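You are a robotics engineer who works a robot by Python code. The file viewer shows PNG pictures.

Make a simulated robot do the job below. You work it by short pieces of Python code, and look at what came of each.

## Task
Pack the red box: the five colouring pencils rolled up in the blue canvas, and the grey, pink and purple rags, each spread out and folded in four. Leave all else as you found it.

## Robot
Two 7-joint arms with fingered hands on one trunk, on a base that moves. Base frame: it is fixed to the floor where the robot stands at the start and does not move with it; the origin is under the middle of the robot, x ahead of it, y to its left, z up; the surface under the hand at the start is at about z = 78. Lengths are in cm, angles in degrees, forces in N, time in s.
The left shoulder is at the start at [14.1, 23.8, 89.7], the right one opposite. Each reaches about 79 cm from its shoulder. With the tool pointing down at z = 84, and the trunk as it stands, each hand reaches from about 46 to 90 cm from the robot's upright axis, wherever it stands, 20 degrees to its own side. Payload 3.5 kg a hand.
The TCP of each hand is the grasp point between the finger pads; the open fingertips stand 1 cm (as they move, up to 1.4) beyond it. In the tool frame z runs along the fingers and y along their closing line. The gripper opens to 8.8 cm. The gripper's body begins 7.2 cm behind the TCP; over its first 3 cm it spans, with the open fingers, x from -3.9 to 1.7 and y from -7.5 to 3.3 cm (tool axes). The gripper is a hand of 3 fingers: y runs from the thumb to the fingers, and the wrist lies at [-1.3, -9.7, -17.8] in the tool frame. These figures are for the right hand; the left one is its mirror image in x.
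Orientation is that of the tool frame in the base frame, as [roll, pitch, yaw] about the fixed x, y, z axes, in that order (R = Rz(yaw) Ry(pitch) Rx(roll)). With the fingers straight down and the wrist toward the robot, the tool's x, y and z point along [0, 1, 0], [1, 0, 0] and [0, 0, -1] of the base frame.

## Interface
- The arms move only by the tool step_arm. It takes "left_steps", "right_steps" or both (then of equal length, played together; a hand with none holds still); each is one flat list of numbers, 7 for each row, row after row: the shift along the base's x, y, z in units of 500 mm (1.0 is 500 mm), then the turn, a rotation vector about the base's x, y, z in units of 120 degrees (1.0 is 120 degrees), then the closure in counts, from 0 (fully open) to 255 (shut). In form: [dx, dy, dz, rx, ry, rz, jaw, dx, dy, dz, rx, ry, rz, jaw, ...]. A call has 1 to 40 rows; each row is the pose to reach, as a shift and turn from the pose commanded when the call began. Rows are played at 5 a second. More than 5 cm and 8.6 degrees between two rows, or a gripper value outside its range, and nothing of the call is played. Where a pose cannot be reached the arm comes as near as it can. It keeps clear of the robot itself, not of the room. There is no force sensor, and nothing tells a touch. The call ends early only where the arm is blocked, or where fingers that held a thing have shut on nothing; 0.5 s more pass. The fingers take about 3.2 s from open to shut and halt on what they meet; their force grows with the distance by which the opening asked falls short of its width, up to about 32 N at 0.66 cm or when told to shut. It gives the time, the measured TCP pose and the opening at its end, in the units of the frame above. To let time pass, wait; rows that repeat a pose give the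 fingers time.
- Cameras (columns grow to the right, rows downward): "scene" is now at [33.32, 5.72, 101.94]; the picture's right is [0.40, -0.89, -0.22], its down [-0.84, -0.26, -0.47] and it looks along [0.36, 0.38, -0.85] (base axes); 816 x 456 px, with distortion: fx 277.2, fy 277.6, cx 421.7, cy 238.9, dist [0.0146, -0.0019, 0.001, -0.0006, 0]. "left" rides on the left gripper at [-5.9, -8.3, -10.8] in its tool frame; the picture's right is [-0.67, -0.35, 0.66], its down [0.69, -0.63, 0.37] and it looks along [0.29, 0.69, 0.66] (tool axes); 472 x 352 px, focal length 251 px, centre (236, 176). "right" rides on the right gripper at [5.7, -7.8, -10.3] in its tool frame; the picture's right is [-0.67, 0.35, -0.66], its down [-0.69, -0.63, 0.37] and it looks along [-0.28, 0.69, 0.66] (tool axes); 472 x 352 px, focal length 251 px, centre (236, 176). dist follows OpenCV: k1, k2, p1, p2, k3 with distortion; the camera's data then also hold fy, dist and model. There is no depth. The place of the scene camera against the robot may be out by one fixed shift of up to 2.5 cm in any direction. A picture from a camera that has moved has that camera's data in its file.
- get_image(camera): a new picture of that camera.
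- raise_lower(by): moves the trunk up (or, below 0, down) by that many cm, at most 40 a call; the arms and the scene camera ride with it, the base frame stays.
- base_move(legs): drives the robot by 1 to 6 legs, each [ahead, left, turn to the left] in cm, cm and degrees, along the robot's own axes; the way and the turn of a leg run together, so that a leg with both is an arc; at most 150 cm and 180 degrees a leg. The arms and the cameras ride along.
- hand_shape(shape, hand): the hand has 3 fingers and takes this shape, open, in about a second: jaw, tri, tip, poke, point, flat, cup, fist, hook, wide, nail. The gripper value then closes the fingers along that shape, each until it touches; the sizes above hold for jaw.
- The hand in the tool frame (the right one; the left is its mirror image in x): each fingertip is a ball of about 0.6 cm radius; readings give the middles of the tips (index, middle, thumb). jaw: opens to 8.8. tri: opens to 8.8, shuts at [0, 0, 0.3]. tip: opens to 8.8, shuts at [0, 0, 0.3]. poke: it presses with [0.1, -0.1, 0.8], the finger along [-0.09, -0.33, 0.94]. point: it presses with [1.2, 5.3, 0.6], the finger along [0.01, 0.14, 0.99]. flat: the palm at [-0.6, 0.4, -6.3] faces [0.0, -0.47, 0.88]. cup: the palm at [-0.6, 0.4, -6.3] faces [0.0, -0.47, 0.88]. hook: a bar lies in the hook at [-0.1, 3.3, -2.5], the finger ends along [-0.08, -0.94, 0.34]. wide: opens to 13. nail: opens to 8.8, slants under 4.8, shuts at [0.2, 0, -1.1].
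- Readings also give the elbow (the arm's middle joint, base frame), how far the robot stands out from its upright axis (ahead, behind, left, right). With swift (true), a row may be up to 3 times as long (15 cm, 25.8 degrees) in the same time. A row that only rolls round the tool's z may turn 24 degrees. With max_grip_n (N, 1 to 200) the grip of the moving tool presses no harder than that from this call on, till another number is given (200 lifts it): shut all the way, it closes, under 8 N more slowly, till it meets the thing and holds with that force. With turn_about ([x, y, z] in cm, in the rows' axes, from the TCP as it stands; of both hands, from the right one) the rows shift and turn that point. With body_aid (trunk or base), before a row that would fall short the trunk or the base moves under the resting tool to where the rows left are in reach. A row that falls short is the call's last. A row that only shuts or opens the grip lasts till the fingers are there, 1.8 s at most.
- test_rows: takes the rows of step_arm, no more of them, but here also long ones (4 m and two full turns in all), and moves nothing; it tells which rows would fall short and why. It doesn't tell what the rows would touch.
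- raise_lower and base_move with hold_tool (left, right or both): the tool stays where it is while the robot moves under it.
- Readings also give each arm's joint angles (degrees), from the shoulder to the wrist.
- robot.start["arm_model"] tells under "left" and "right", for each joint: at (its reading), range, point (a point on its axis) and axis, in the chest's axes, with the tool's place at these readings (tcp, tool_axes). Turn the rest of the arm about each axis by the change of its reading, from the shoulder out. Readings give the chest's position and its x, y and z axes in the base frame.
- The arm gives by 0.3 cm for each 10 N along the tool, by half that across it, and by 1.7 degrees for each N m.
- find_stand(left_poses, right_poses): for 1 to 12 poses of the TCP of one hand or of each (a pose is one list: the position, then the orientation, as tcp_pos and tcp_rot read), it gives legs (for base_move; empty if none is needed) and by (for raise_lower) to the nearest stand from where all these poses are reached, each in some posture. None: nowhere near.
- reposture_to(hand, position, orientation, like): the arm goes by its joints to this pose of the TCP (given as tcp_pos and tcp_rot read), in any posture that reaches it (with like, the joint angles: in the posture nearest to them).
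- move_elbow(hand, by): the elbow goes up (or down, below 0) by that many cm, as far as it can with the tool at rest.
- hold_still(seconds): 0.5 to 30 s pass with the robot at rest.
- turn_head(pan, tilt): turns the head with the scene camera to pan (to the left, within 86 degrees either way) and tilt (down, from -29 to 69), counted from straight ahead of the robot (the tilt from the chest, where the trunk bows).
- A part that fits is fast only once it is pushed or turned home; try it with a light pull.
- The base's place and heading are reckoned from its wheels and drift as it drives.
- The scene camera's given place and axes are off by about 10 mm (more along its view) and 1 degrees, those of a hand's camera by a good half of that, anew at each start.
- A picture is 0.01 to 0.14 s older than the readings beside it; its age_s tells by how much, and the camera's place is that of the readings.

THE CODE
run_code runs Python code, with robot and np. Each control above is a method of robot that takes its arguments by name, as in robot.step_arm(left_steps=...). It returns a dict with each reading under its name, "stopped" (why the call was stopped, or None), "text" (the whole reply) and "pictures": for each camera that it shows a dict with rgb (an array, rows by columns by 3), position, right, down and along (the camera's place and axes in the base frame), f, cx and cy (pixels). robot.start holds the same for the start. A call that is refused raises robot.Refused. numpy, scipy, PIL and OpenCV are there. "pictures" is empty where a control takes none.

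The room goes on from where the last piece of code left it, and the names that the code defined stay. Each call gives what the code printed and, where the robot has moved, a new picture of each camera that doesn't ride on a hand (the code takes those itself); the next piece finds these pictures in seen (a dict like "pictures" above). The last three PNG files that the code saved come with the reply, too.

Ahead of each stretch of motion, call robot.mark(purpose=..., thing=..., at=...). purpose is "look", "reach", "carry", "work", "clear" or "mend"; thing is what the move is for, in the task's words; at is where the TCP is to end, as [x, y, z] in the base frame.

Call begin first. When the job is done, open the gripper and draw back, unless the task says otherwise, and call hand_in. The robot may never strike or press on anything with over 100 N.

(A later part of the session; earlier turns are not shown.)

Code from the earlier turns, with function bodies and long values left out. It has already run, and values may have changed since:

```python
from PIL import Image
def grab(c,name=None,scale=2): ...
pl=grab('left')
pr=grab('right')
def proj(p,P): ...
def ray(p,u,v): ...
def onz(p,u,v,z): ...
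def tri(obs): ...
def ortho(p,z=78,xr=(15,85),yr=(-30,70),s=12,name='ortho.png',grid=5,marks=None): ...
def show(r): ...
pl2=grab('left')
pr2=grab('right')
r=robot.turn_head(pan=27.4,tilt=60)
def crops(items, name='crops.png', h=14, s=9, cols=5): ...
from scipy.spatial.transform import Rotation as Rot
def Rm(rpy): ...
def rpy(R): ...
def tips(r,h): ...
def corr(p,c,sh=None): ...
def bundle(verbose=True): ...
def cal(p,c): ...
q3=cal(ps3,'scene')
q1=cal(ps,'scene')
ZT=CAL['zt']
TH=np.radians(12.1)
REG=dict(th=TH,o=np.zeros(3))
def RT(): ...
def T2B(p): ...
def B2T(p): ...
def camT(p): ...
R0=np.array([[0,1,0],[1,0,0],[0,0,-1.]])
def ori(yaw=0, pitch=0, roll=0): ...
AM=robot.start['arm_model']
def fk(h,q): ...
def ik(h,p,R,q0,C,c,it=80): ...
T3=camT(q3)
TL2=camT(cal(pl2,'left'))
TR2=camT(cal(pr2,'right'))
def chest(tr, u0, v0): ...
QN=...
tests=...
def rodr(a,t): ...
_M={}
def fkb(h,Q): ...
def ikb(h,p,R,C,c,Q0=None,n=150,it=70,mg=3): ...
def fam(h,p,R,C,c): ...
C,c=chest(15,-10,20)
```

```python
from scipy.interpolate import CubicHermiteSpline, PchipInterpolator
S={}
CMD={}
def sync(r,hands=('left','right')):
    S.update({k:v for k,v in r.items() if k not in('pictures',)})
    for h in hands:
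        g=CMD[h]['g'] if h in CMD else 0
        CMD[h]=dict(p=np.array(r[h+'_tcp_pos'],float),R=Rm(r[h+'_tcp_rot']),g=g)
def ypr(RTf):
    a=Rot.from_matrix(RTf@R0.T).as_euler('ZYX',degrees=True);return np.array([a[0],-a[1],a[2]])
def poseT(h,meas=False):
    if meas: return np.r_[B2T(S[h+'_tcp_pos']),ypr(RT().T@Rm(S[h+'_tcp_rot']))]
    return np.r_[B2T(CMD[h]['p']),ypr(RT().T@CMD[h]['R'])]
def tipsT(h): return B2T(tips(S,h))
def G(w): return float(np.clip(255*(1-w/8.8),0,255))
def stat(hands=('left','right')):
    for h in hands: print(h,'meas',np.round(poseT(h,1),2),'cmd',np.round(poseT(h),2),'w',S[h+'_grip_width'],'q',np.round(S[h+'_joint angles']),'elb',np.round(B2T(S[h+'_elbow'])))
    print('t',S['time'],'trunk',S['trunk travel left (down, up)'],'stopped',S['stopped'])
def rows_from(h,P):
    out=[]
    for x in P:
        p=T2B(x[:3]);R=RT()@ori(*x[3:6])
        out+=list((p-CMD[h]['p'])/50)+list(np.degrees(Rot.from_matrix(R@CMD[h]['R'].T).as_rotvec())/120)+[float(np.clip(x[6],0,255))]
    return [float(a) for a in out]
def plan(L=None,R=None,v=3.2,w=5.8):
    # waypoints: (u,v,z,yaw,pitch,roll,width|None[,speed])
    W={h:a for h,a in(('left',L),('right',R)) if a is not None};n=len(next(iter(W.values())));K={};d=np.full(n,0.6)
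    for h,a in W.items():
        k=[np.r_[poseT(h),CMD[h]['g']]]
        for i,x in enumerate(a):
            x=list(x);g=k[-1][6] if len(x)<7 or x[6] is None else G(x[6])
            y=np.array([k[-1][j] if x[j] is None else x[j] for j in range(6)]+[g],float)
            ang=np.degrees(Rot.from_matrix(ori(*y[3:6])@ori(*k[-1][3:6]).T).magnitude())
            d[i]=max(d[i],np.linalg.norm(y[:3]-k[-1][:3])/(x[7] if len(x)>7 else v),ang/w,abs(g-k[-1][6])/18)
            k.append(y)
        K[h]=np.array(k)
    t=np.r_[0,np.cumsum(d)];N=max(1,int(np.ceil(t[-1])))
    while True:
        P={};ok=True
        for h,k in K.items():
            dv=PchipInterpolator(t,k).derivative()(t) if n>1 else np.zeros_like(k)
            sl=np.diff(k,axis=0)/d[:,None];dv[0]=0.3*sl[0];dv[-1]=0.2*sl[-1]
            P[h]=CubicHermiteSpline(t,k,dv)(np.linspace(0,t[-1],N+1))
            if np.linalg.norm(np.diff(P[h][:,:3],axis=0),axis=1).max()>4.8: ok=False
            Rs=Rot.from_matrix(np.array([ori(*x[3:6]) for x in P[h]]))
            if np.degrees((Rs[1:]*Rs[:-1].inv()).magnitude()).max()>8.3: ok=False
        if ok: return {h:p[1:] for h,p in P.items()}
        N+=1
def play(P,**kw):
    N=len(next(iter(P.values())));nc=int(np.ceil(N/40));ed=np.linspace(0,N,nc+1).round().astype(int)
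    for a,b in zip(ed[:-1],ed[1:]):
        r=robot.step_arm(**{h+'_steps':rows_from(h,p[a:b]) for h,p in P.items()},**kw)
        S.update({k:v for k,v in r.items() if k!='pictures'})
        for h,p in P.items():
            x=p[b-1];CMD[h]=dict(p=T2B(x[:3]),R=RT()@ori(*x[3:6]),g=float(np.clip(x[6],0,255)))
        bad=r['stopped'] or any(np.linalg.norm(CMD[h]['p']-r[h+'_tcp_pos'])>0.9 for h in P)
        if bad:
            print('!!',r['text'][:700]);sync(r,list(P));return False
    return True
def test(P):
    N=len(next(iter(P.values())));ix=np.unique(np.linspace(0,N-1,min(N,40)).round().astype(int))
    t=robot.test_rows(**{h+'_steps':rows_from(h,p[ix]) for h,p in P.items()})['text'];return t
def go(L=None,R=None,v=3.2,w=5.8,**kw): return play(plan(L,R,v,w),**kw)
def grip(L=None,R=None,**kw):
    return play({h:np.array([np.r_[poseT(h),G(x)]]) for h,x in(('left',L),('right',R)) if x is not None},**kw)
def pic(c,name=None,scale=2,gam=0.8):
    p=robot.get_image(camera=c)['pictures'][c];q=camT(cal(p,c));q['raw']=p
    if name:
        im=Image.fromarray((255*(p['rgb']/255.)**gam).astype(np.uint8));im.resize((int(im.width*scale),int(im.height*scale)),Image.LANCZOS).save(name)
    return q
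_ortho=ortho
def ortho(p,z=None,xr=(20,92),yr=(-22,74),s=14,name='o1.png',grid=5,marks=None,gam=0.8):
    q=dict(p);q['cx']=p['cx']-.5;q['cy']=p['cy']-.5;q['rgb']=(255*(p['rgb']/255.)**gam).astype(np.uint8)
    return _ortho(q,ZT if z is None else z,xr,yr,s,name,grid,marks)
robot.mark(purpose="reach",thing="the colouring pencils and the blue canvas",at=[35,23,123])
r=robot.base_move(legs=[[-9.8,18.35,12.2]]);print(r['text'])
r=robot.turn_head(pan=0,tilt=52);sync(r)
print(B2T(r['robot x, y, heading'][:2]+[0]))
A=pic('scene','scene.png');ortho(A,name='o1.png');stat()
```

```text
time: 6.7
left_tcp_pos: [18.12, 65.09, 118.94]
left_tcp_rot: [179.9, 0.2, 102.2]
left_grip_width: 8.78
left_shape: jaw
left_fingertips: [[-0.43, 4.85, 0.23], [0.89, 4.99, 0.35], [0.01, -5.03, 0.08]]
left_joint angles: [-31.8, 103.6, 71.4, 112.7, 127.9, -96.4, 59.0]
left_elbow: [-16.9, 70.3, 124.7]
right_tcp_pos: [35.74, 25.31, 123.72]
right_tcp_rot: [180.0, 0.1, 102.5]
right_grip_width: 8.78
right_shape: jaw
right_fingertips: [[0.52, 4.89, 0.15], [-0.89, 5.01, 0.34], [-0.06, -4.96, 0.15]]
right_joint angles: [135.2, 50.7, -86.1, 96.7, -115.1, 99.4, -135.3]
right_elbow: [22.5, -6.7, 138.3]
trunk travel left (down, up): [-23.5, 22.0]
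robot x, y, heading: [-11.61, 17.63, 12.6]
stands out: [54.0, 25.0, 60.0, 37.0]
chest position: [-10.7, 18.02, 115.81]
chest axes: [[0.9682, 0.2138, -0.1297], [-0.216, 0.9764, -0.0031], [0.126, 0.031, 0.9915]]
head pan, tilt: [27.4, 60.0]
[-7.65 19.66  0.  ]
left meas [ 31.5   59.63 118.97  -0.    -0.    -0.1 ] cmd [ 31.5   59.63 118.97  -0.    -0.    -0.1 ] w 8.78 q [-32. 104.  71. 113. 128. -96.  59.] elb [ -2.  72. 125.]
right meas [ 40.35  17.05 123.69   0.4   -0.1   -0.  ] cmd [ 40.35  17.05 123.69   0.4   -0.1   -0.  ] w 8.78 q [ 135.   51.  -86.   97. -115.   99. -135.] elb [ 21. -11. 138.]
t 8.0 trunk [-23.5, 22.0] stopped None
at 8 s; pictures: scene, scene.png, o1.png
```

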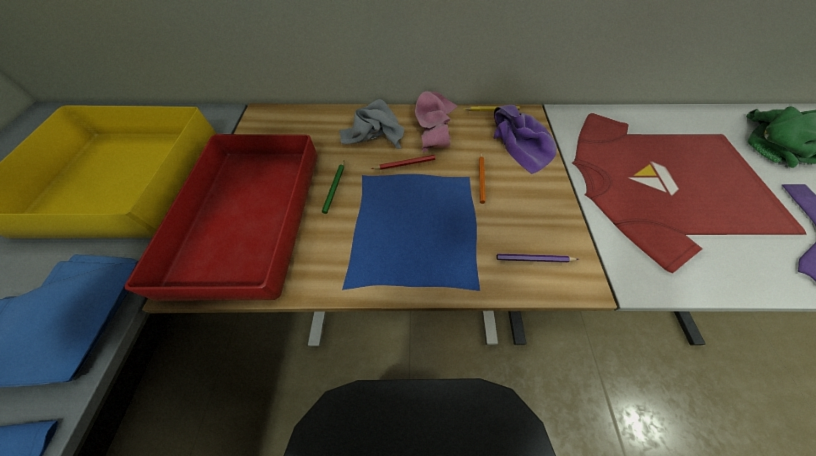

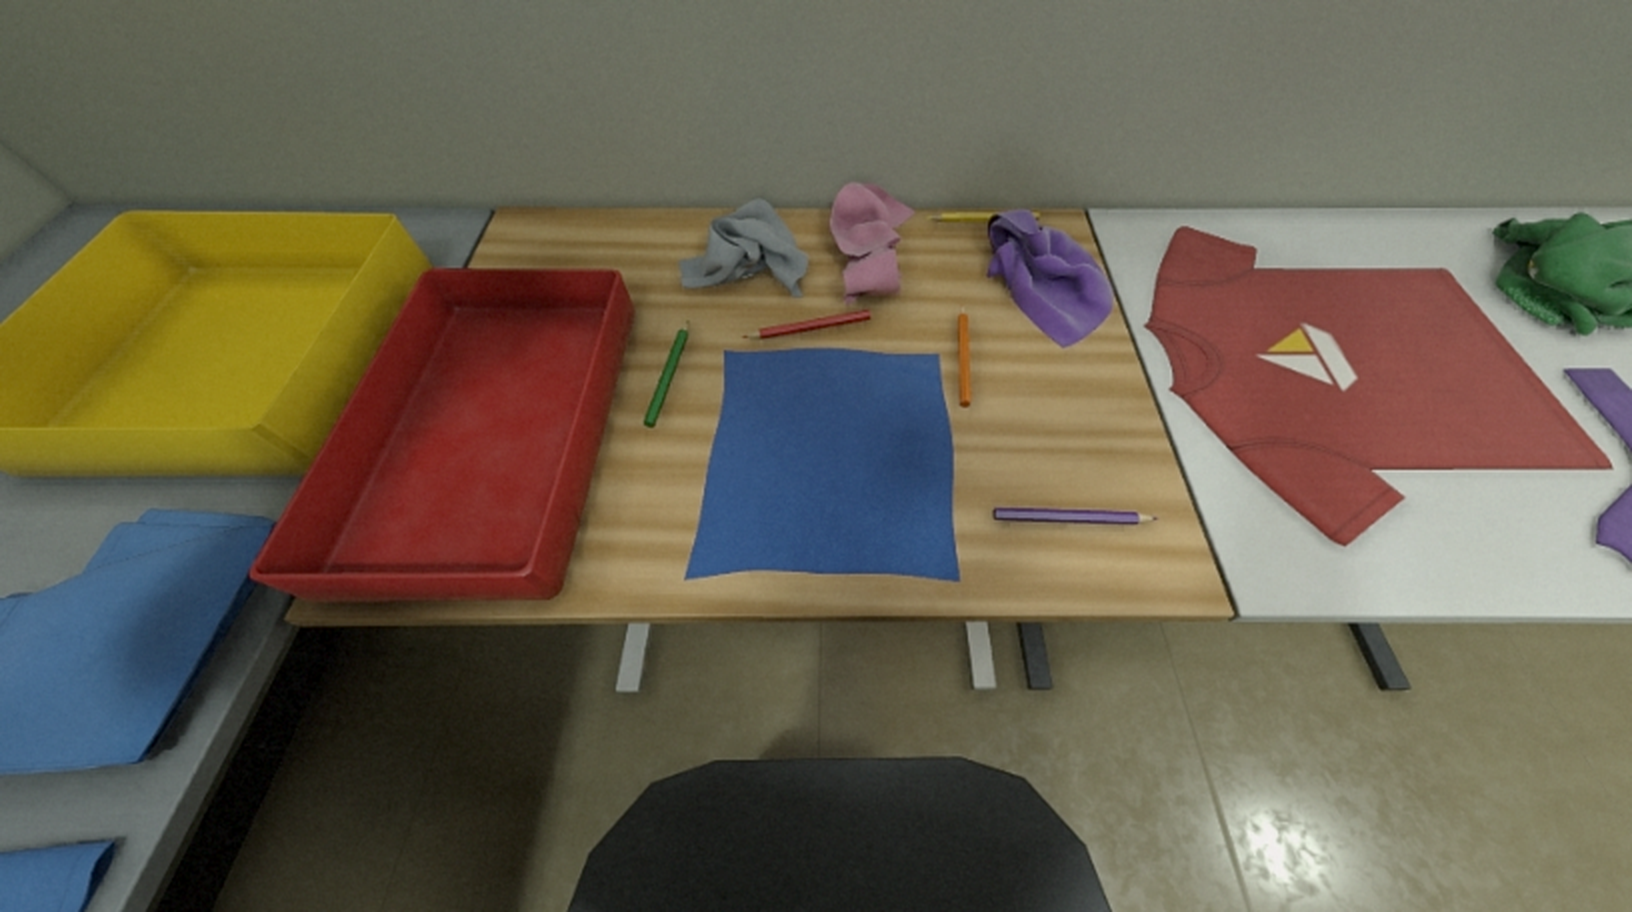

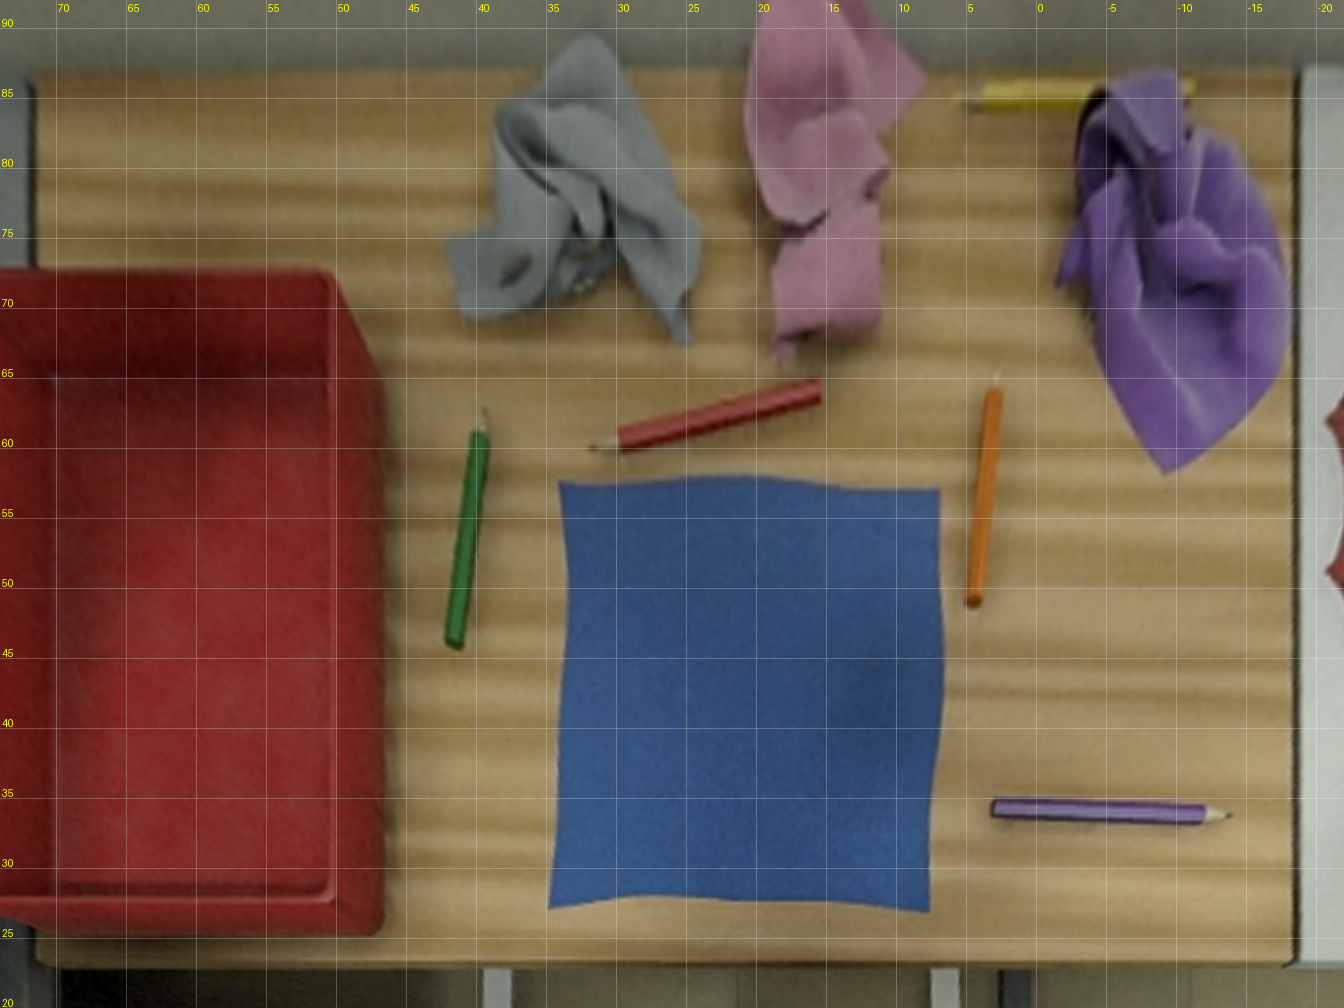

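```python
def chestT():
    return RT().T@np.array(S['chest axes']).T,B2T(S['chest position'])
def sweep(h,x,CC=None,branch=-1):
    C,c=CC or chestT()
    Q,e,el=ikb(h,np.array(x[:3]),ori(*x[3:6]),C,c,n=300);ok=(e<0.2)&(Q[:,5]*branch>0)&(Q[:,1]<95);Q=Q[ok];el=el[ok]
    o=np.argsort(el[:,2]);last=-9
    print(h,x)
    for i in o:
        if el[i,2]-last>4: last=el[i,2];print('  ',np.round(el[i]),np.round(Q[i]))
sweep('right',(33.8,-4.7,90,0,0,0));sweep('right',(33.8,-4.7,79,0,0,0));sweep('right',(36,20,79,0,0,0))
CC=chest(12,-7.65,19.66)
sweep('left',(53.5,40.4,79,-97,0,0),CC);sweep('left',(61.7,22.8,79,14,0,0),CC);sweep('left',(36,20,79,0,0,0),CC);sweep('right',(56.3,3.8,79,84,0,0),CC)
sweep('left',(50,42,100,-80,0,0))
sweep('right',(84.4,1.2,79.3,0,25,0),chest(1,-7.65,19.66))
```

```text
right (33.8, -4.7, 90, 0, 0, 0)
   [ 5. -5. 86.] [  17.    1.    9.  136.   55. -138.   51.]
   [  7. -26.  96.] [  19.   48.  -15.  136.   68. -115.   84.]
   [  8. -29. 100.] [  24.   59.  -23.  136.   67. -106.   89.]
   [  9. -30. 105.] [ 30.  68. -32. 137.  66. -98.  94.]
   [ 12. -31. 115.] [ 55.  82. -64. 138.  61. -81. 105.]
   [ 15. -29. 122.] [  89.   83. -104.  138.   53.  -69.  116.]
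   [ 17. -27. 126.] [ 108.   79. -127.  137.   46.  -62.  125.]
right (33.8, -4.7, 79, 0, 0, 0)
   [-2. -5. 85.] [   3.    1.    4.  124.   33. -100.   29.]
   [  0. -21.  90.] [  7.  35. -17. 124.  41. -93.  62.]
   [  4. -26.  95.] [ 13.  49. -29. 125.  43. -87.  76.]
   [  6. -28.  99.] [ 20.  59. -40. 125.  43. -82.  86.]
   [ 10. -30. 105.] [ 34.  68. -58. 126.  41. -77.  99.]
   [ 14. -30. 109.] [ 50.  72. -78. 126.  38. -72. 110.]
   [ 18. -28. 114.] [  72.   72. -105.  126.   33.  -67.  125.]
   [ 21. -25. 118.] [  89.   66. -126.  126.   28.  -64.  139.]
right (36, 20, 79, 0, 0, 0)
   [ 6.  1. 87.] [  21.   -6.  -33.  103.   12. -105.   70.]
   [16. -7. 91.] [  39.   15.  -53.  104.   37. -113.  102.]
   [21. -9. 96.] [  52.   22.  -67.  104.   48. -110.  117.]
   [ 25. -10. 102.] [  65.   27.  -81.  105.   55. -104.  129.]
   [ 28.  -8. 107.] [ 78.  27. -94. 105.  59. -96. 137.]
   [ 29.  -5. 112.] [  89.   25. -106.  104.   61.  -87.  145.]
   [ 30.  -2. 116.] [  98.   21. -116.  104.   62.  -78.  151.]
   [ 27.   7. 123.] [ 116.    7. -135.  103.   62.  -57.  165.]
left (53.5, 40.4, 79, -97, 0, 0)
   [30. 49. 85.] [  67.   22.   12.   69.  125. -161.   -6.]
   [29. 58. 90.] [  69.   44.  -23.   69.  129. -117.  -30.]
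   [29. 60. 95.] [  76.   54.  -44.   69.  137. -100.  -40.]
   [ 33.  32. 100.] [ 109.   -4.  108.   70.    0. -149.  -76.]
   [ 30.  60. 104.] [ 98.  62. -89.  70. 160. -77. -61.]
   [ 34.  35. 108.] [ 125.    8.  144.   69.  -55. -112. -105.]
   [ 32.  54. 112.] [ 125.   51. -143.   69. -154.  -67.  -93.]
left (61.7, 22.8, 79, 14, 0, 0)
   [28. 32. 85.] [  74.   -8.    2.   68.   11. -107.   67.]
   [33. 42. 90.] [  82.   18.  -40.   69.   54. -109.   96.]
   [35. 45. 97.] [ 95.  28. -67.  69.  72. -96. 106.]
   [ 36.  45. 102.] [105.  31. -85.  69.  81. -85. 109.]
   [ 35.  43. 107.] [ 115.   30. -103.   69.   89.  -73.  110.]
   [ 34.  39. 112.] [ 127.   24. -127.   69.  102.  -55.  108.]
left (36, 20, 79, 0, 0, 0)
   [14. 34. 74.] [  38.  -11.  -32.  126.   40. -158.   94.]
   [31. 48. 86.] [  72.   26.  -58.  128.   98. -161.  158.]
   [33. 49. 91.] [  81.   31.  -65.  128.   93. -146.  155.]
   [34. 49. 96.] [  90.   35.  -74.  128.   91. -133.  155.]
   [ 35.  48. 102.] [ 103.   37.  -86.  129.   88. -118.  155.]
   [ 35.  46. 109.] [ 117.   37.  -98.  129.   85. -102.  156.]
   [ 34.  43. 114.] [ 129.   34. -109.  128.   82.  -88.  158.]
   [ 31.  38. 120.] [ 143.   27. -122.  128.   79.  -71.  161.]
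   [ 24.  30. 124.] [ 159.   13. -135.  127.   71.  -47.  169.]
right (56.3, 3.8, 79, 84, 0, 0)
   [30. -5. 85.] [  70.   13.   17.   68.   97. -143.  -12.]
   [ 30. -16.  91.] [  73.   41.  -29.   68.  118. -101.  -24.]
   [ 31. -18.  95.] [ 79.  49. -47.  69. 127. -87. -30.]
   [32.  9. 99.] [ 109.  -10.  105.   69.   -2. -134.  -69.]
   [ 32. -18. 104.] [102.  57. -92.  69. 154. -63. -50.]
   [ 33. -13. 112.] [ 124.   48. -137.   69. -160.  -55.  -80.]
left (50, 42, 100, -80, 0, 0)
   [ 25.  49. 103.] [  63.   19.   17.   69.  118. -161.    8.]
   [ 24.  58. 107.] [  64.   42.  -19.   69.  124. -117.  -14.]
   [ 23.  61. 112.] [ 70.  53. -39.  70. 133. -99. -23.]
   [ 23.  62. 116.] [ 78.  59. -59.  70. 142. -87. -32.]
   [ 28.  33. 120.] [ 109.   -2.  117.   70.  -16. -135.  -72.]
   [ 27.  35. 126.] [ 120.    6.  140.   70.  -49. -113.  -89.]
   [ 24.  56. 130.] [ 119.   54. -138.   70. -161.  -63.  -74.]
right (84.4, 1.2, 79.3, 0, 25, 0)
   [40. -2. 84.] [104.  18.  17.  37.  10. -58.  19.]
   [41. -8. 88.] [111.  38. -55.  37.  56. -49.  47.]
   [40.  5. 92.] [129.   7. 119.  38. -66. -33. -24.]
   [40. -5. 96.] [ 133.   36. -135.   37.  109.  -22.   53.]
at 8 s; pictures: none, as the robot has not moved
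```

```python
def repost(h,x,like=None):
    kw={} if like is None else dict(like=[float(a) for a in like])
    r=robot.reposture_to(hand=h,position=[float(a) for a in T2B(x[:3])],orientation=[float(a) for a in rpy(RT()@ori(*x[3:6]))],**kw)
    sync(r,[h]);return r
def mark(p,t,x): robot.mark(purpose=p,thing=t,at=[round(float(a),1) for a in T2B(x[:3])])
mark('reach','purple pencil',(33.8,-4.5,79.2))
r=repost('right',(33.8,-4.5,94,-2,0,0),like=[24,59,-23,136,67,-106,89]);stat()
go(R=[(33.8,-4.5,85,-2,0,0,4.0)]);stat(['right']);print(S['right_fingertips'])
B=pic('right','right.png');ortho(B,z=ZT+.55,xr=(25,50),yr=(-20,15),s=30,name='o1.png',marks=list(tipsT('right')))
```

```text
left meas [ 31.52  59.54 118.99  -0.    -0.    -0.1 ] cmd [ 31.5   59.63 118.97  -0.    -0.    -0.1 ] w 8.78 q [-32. 104.  71. 113. 128. -96.  59.] elb [ -2.  72. 125.]
right meas [33.91 -4.43 93.87 -2.    0.    0.  ] cmd [33.91 -4.43 93.87 -2.    0.    0.  ] w 8.78 q [  31.   63.  -23.  139.   78. -113.   99.] elb [ 10. -29. 104.]
t 11.9 trunk [-23.5, 22.0] stopped None
right meas [33.67 -4.56 85.16 -2.    0.   -0.1 ] cmd [33.8 -4.5 85.  -2.  -0.   0. ] w 3.78 q [ 20.  57. -29. 133.  55. -99.  89.] elb [  7. -28.  99.]
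t 14.7 trunk [-23.5, 22.0] stopped None
[[0.46, 2.6, 0.22], [-0.86, 2.53, 0.46], [0.08, -2.63, 0.27]]
at 15 s; pictures: scene, right.png, o1.png
```

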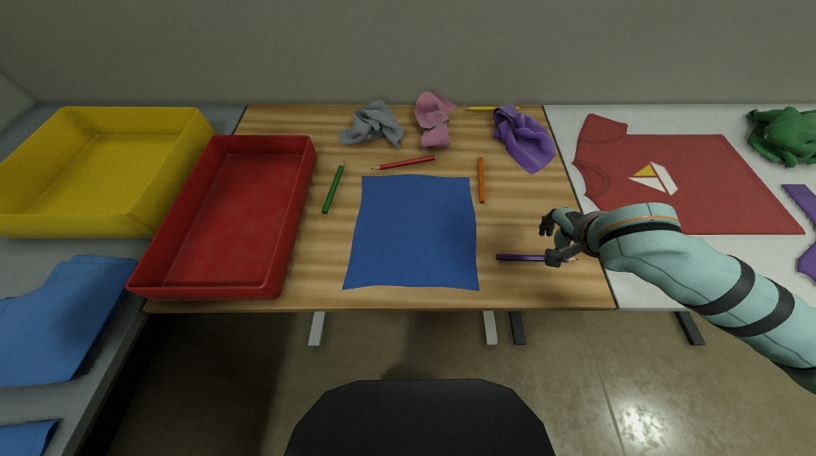

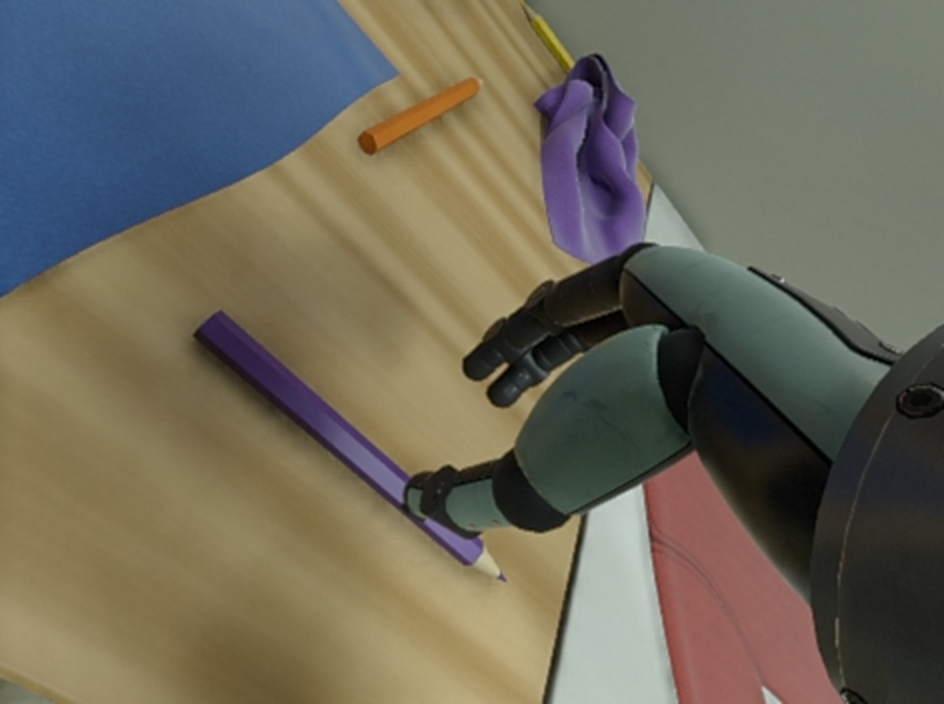

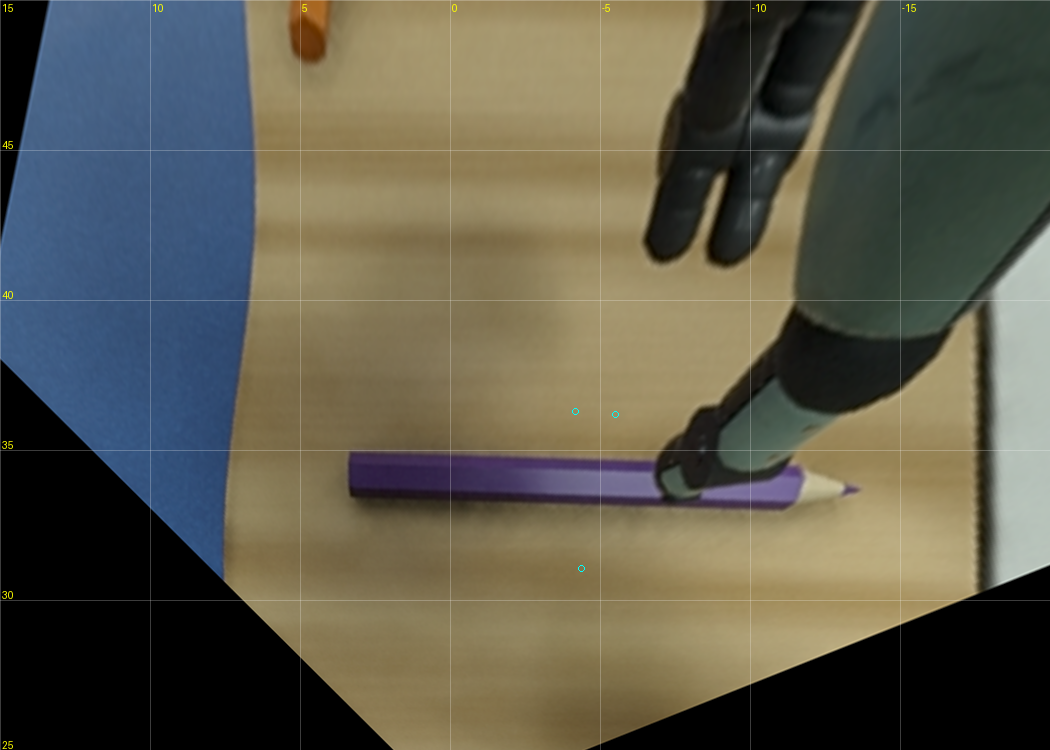

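```python
go(R=[(33.95,-4.6,80.3,-1.8,0,0,3.0),(33.95,-4.6,79.3,-1.8,0,0,3.0,1.0)]);stat(['right']);print(S['right_fingertips'],tipsT('right'))
grip(R=0,max_grip_n=7);stat(['right']);print(S['right_fingertips'],tipsT('right'))
B=pic('right','right.png')
```

```text
right meas [33.83 -4.72 79.44 -2.    0.    0.  ] cmd [33.95 -4.6  79.3  -1.8  -0.    0.  ] w 3.16 q [ 16.  53. -33. 126.  43. -88.  83.] elb [  5. -27.  97.]
t 15.7 trunk [-23.5, 22.0] stopped None
[[0.52, 2.08, 0.29], [-0.94, 2.12, 0.28], [0.01, -2.14, 0.15]] [[35.93 -4.27 79.15]
 [35.92 -5.73 79.16]
 [31.69 -4.63 79.29]]
right meas [33.79 -4.69 79.47 -2.    0.    0.  ] cmd [33.95 -4.6  79.3  -1.8  -0.    0.  ] w 0.66 q [ 16.  53. -33. 126.  43. -88.  83.] elb [  5. -27.  97.]
t 17.6 trunk [-23.5, 22.0] stopped None
[[0.51, 0.6, 0.29], [-0.91, 0.68, 0.25], [0.04, -1.16, 0.18]] [[34.41 -4.2  79.18]
 [34.44 -5.62 79.22]
 [32.63 -4.61 79.29]]
at 18 s; pictures: scene, right.png
```

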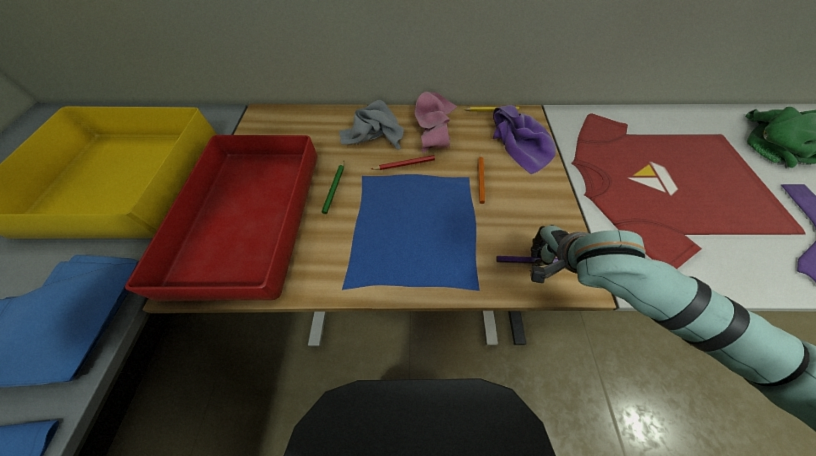

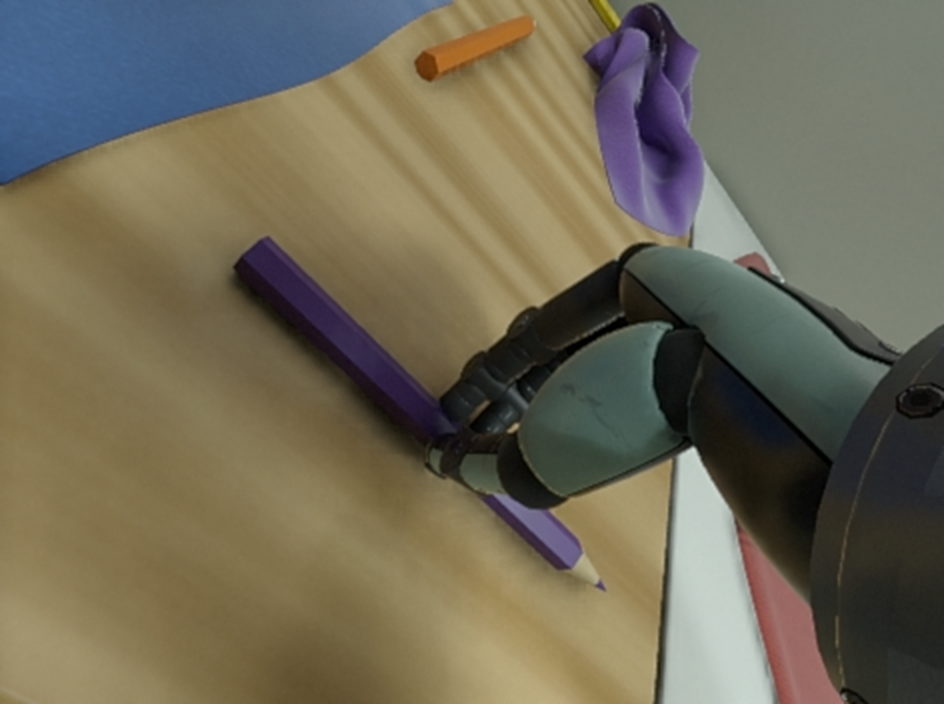

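```python
LOG=[]
_pic=pic
def pic(c,name=None,scale=2,gam=0.8):
    q=_pic(c,name,scale,gam);q['cam']=c;q['S']=dict(S);LOG.append(q);return q
B=pic('right');A=pic('scene')
B0=dict(B);B0['position']=B['position']+np.array([33.67-33.79,-4.56+4.69,85.16-79.47])
print(tri([(B0,253,290.5),(B,303,295)]))
print('orange end',tri([(B0,183.5,72),(B,212.5,33)]), tri([(B0,183.5,72),(B,212.5,33),(A,482.7,201.5)]))
for i,t in enumerate(tipsT('right')): print(proj(B,t))
print(onz(A,579,259.3,78.8),onz(B,303,295,78.8),onz(B,303,295,78.6))
crops([(B,303,295,'tip'),(B,212.5,33,'oend'),(A,579,259.3,'tip'),(A,482.7,201.5,'oend')]+[(B,*proj(B,t),'f') for t in tipsT('right')],'c1.png',h=25,s=7,cols=4)
```

```text
(array([ 33.52, -13.87,  78.56]), [0.25926924051322436, 0.25926924051322503])
orange end (array([48.59,  4.79, 78.75]), [0.03699902558325175, 0.036999025583248024]) (array([48.48,  4.69, 78.91]), [0.07565159863627129, 0.15312979311879263, 0.22754065957588948])
[226.61 201.16]
[241.48 214.03]
[221.87 225.69]
[ 33.44 -13.85  78.8 ] [ 33.1  -13.65  78.8 ] [ 33.24 -13.9   78.6 ]
at 18 s; pictures: c1.png
```

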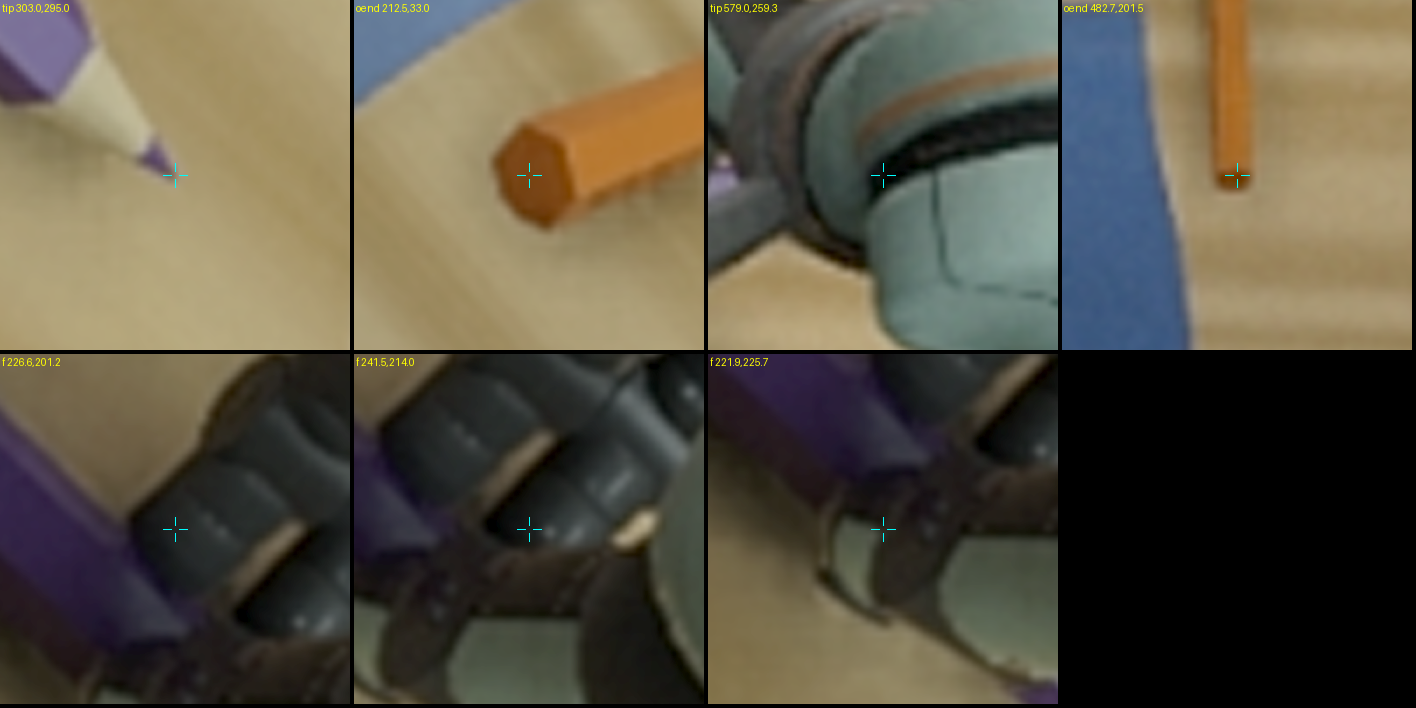

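```python
mark('carry','purple pencil',(36.6,21.4,79.6))
ok=go(R=[(33.95,-4.4,81.2,-1.8,0,0,None,0.9),(34.6,3,84,-1,0,0),(36.4,18,83.5,0,0,0),(36.6,21.4,81.3,0,0,0,None,2)]);stat(['right'])
B=pic('right','right.png');ortho(B,z=80.6,xr=(25,50),yr=(3,38),s=30,name='o1.png',marks=list(tipsT('right')))
```

```text
!! time: 19.0
left_tcp_pos: [18.33, 64.93, 118.95]
left_tcp_rot: [180.0, 0.1, 102.1]
left_grip_width: 8.78
left_shape: jaw
left_fingertips: [[-0.43, 4.85, 0.23], [0.89, 4.99, 0.35], [0.01, -5.03, 0.08]]
left_joint angles: [-31.9, 103.6, 71.2, 112.6, 127.7, -96.2, 58.9]
left_elbow: [-16.9, 70.3, 124.8]
right_tcp_pos: [33.09, 10.74, 84.14]
right_tcp_rot: [-179.9, 0.2, 100.9]
right_grip_width: 0.0
right_shape: jaw
right_fingertips: [[0.44, 0.16, 0.29], [-0.92, 0.11, 0.35], [0.02, -0.58, 0.19]]
right_joint angles: [27.2, 40.1, -37.0, 129.0, 51.6, -113.5, 95.0]
right_elbow: [14.8, -18.5, 93.7]
right joints allow a turn about the tool's z of: [60.0, -310.0]
trunk travel left (down, up): [-23.5, 21.9]
right meas [34.61  3.57 84.14 -1.2  -0.1  -0.2 ] cmd [34.61  3.57 84.14 -1.2  -0.1  -0.2 ] w 0.0 q [  27.   40.  -37.  129.   52. -114.   95.] elb [ 11. -21.  94.]
t 19.0 trunk [-23.5, 21.9] stopped stopped in row 6 (right hand): the held thing left the tool; the commanded pose is now the measured one
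at 19 s; pictures: scene, right.png, o1.png
```

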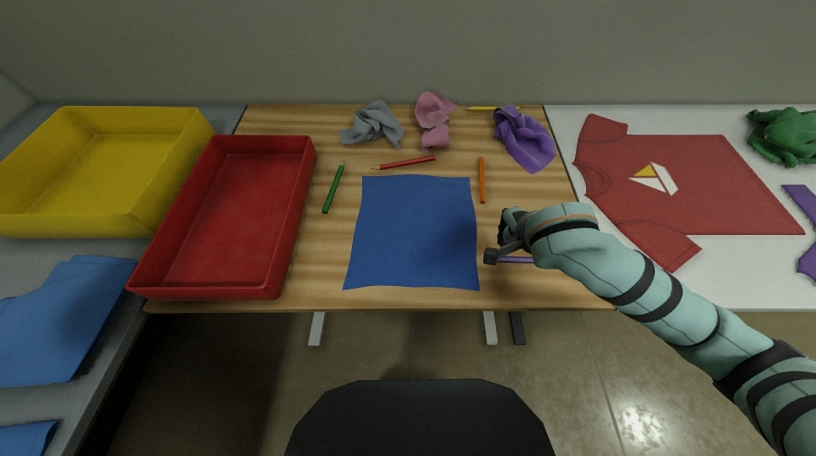

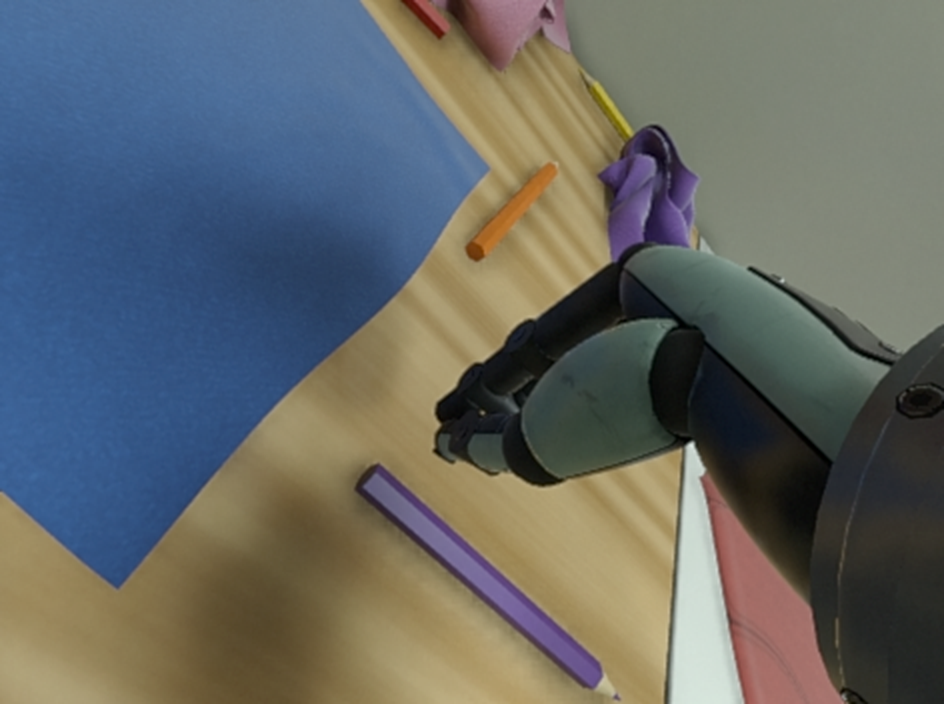

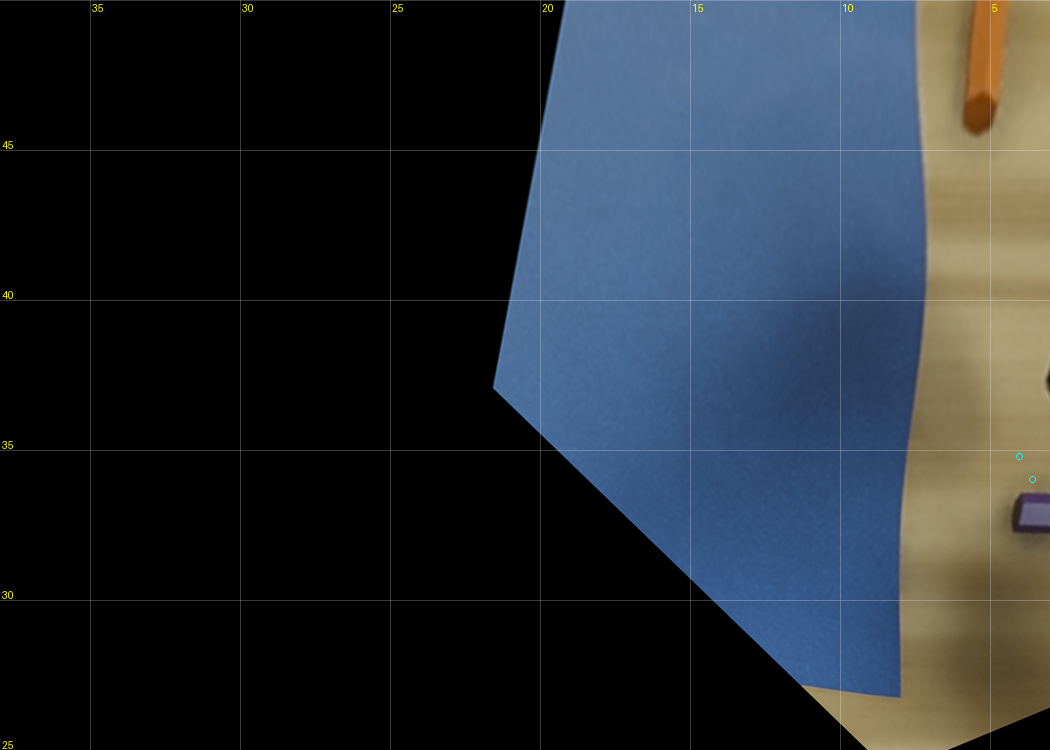

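```python
Bp=LOG[0];A=LOG[1]
print('cFR',tri([(B,244.7,85),(B0,199.7,37)]),tri([(B,244.7,85),(A,469.7,177.2)]),'cNR',tri([(B,60,294.3),(A,480,290)]))
print('tip',tri([(B,310,350),(Bp,303,295)]))
ortho(B,z=78.75,xr=(25,42),yr=(-18,12),s=30,name='o1.png')
mark('mend','purple pencil',(33.6,-4.5,79))
r=robot.hand_shape(shape='nail',hand='right');sync(r,['right']);CMD['right']['g']=0
print(S['right_fingertips'])
go(R=[(33.6,-4.5,81.5,-1.8,0,0,2.6)]);stat(['right']);print(S['right_fingertips'],tipsT('right'))
B=pic('right','right.png');ortho(B,z=78.75,xr=(25,42),yr=(-18,12),s=30,name='o2.png',marks=list(tipsT('right')))
```

```text
cFR (array([57.31,  7.01, 78.06]), [0.026475866415237557, 0.02647586641523627]) (array([56.89,  6.88, 78.33]), [0.18321945098683234, 0.1832194509868286]) cNR (array([26.99,  7.58, 78.19]), [0.09416431444854388, 0.09416431444853733])
tip (array([ 33.58, -14.5 ,  78.1 ]), [0.007763669848297224, 0.007763669848312474])
[[0.09, 4.62, 0.22], [-0.67, -0.37, -3.84], [-0.05, -4.77, 0.2]]
right meas [33.61 -4.55 81.55 -1.6  -0.1   0.  ] cmd [33.6 -4.5 81.5 -1.8 -0.   0. ] w 2.81 q [ 16.  54. -31. 129.  47. -93.  84.] elb [  5. -27.  97.]
t 22.5 trunk [-23.5, 21.9] stopped None
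[[0.11, 1.91, -0.98], [-0.66, -0.3, -3.96], [0.09, -2.15, -1.09]] [[35.53 -4.49 82.53]
 [33.3  -5.2  85.51]
 [31.47 -4.4  82.64]]
at 23 s; pictures: scene, o1.png, right.png, o2.png
```

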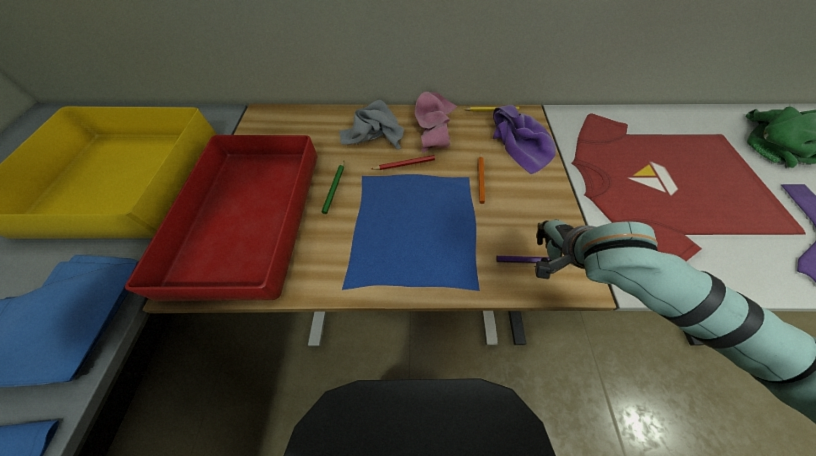

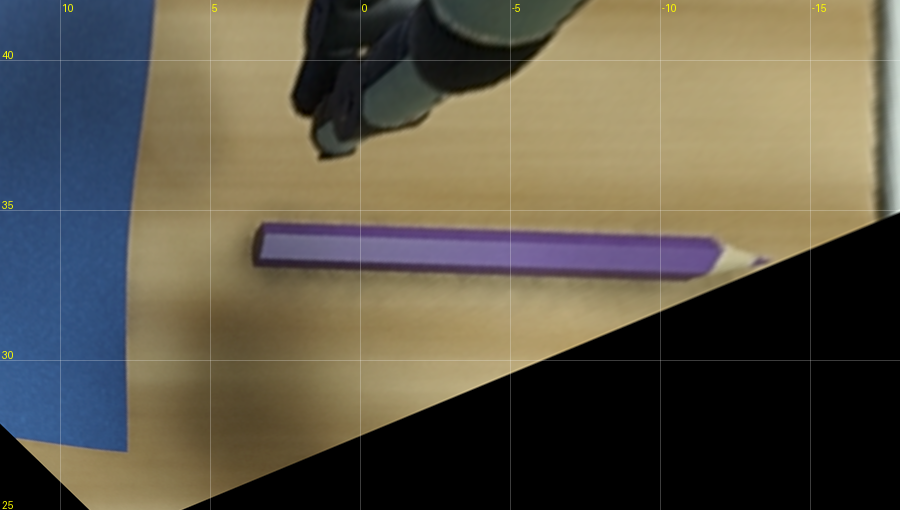

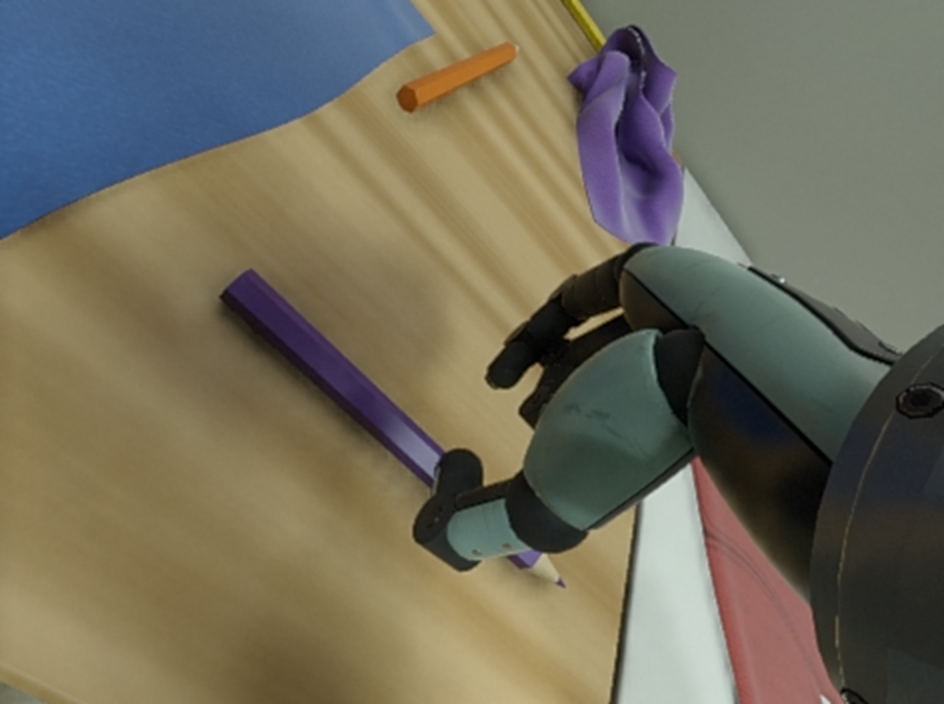

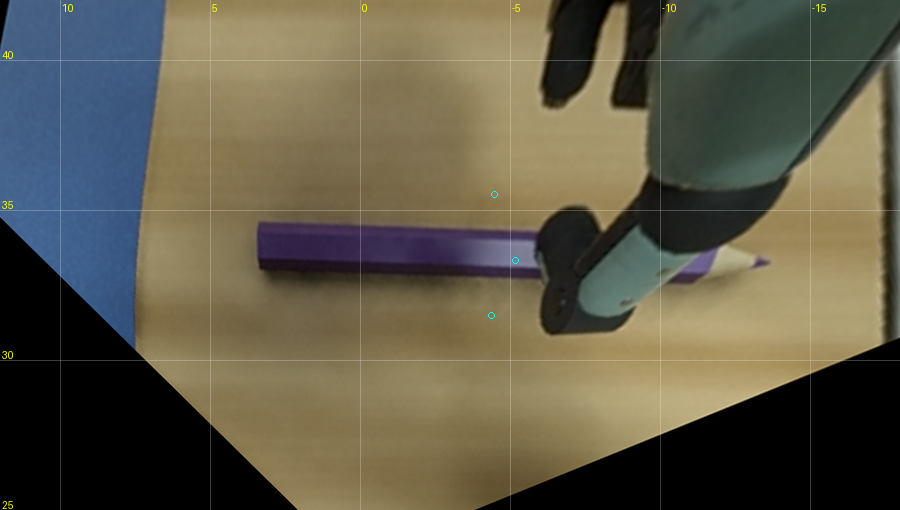

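```python
go(R=[(33.7,-4.6,78.6,-1.8,0,0),(33.7,-4.6,77.6,-1.8,0,0,None,0.5)]);stat(['right']);print(S['right_fingertips'],tipsT('right'))
B=pic('right','right.png')
```

```text
right meas [33.73 -4.64 77.63 -1.7  -0.1  -0.1 ] cmd [33.7 -4.6 77.6 -1.8 -0.   0. ] w 2.65 q [ 15.  52. -34. 124.  40. -85.  82.] elb [  4. -27.  96.]
t 23.6 trunk [-23.5, 21.9] stopped None
[[0.11, 1.91, -0.98], [-0.66, -0.3, -3.96], [0.16, -2.03, -1.09]] [[35.64 -4.59 78.61]
 [33.41 -5.29 81.59]
 [31.7  -4.42 78.72]]
at 24 s; pictures: scene, right.png
```

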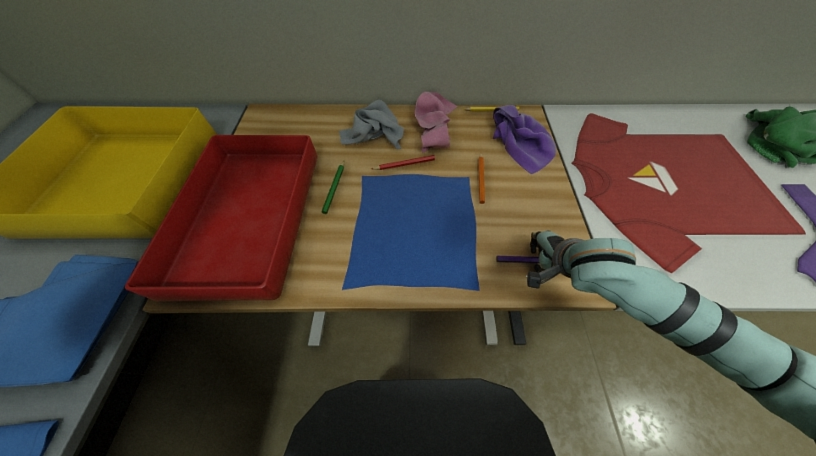

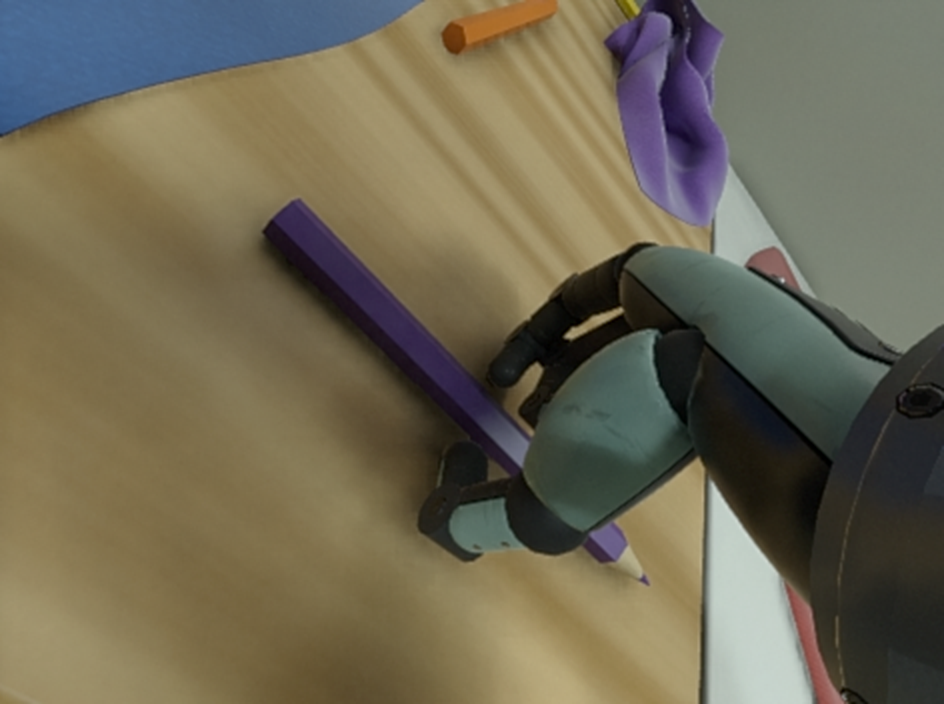

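```python
go(R=[(33.7,-4.6,77.3,-1.8,0,0)]);stat(['right']);print(S['right_fingertips'],tipsT('right'))
grip(R=0,max_grip_n=5);stat(['right']);print(S['right_fingertips'],tipsT('right'))
B=pic('right','right.png')
```

```text
right meas [33.75 -4.62 77.53 -1.7   0.    0.  ] cmd [33.7 -4.6 77.3 -1.8 -0.   0. ] w 2.69 q [ 15.  52. -34. 124.  39. -84.  82.] elb [  4. -27.  96.]
t 24.0 trunk [-23.5, 21.9] stopped None
[[0.13, 1.89, -1.12], [-0.66, -0.3, -3.96], [0.16, -2.03, -1.09]] [[35.64 -4.54 78.65]
 [33.43 -5.27 81.49]
 [31.73 -4.4  78.62]]
right meas [33.76 -4.59 77.43 -1.7   0.    0.  ] cmd [33.7 -4.6 77.3 -1.8 -0.   0. ] w 1.17 q [ 15.  52. -34. 123.  39. -84.  82.] elb [  4. -27.  96.]
t 25.6 trunk [-23.5, 21.9] stopped None
[[0.25, 0.82, -1.2], [-0.72, -0.28, -4.44], [0.23, -1.28, -1.14]] [[34.59 -4.36 78.63]
 [33.46 -5.3  81.87]
 [32.49 -4.32 78.57]]
at 26 s; pictures: scene, right.png
```

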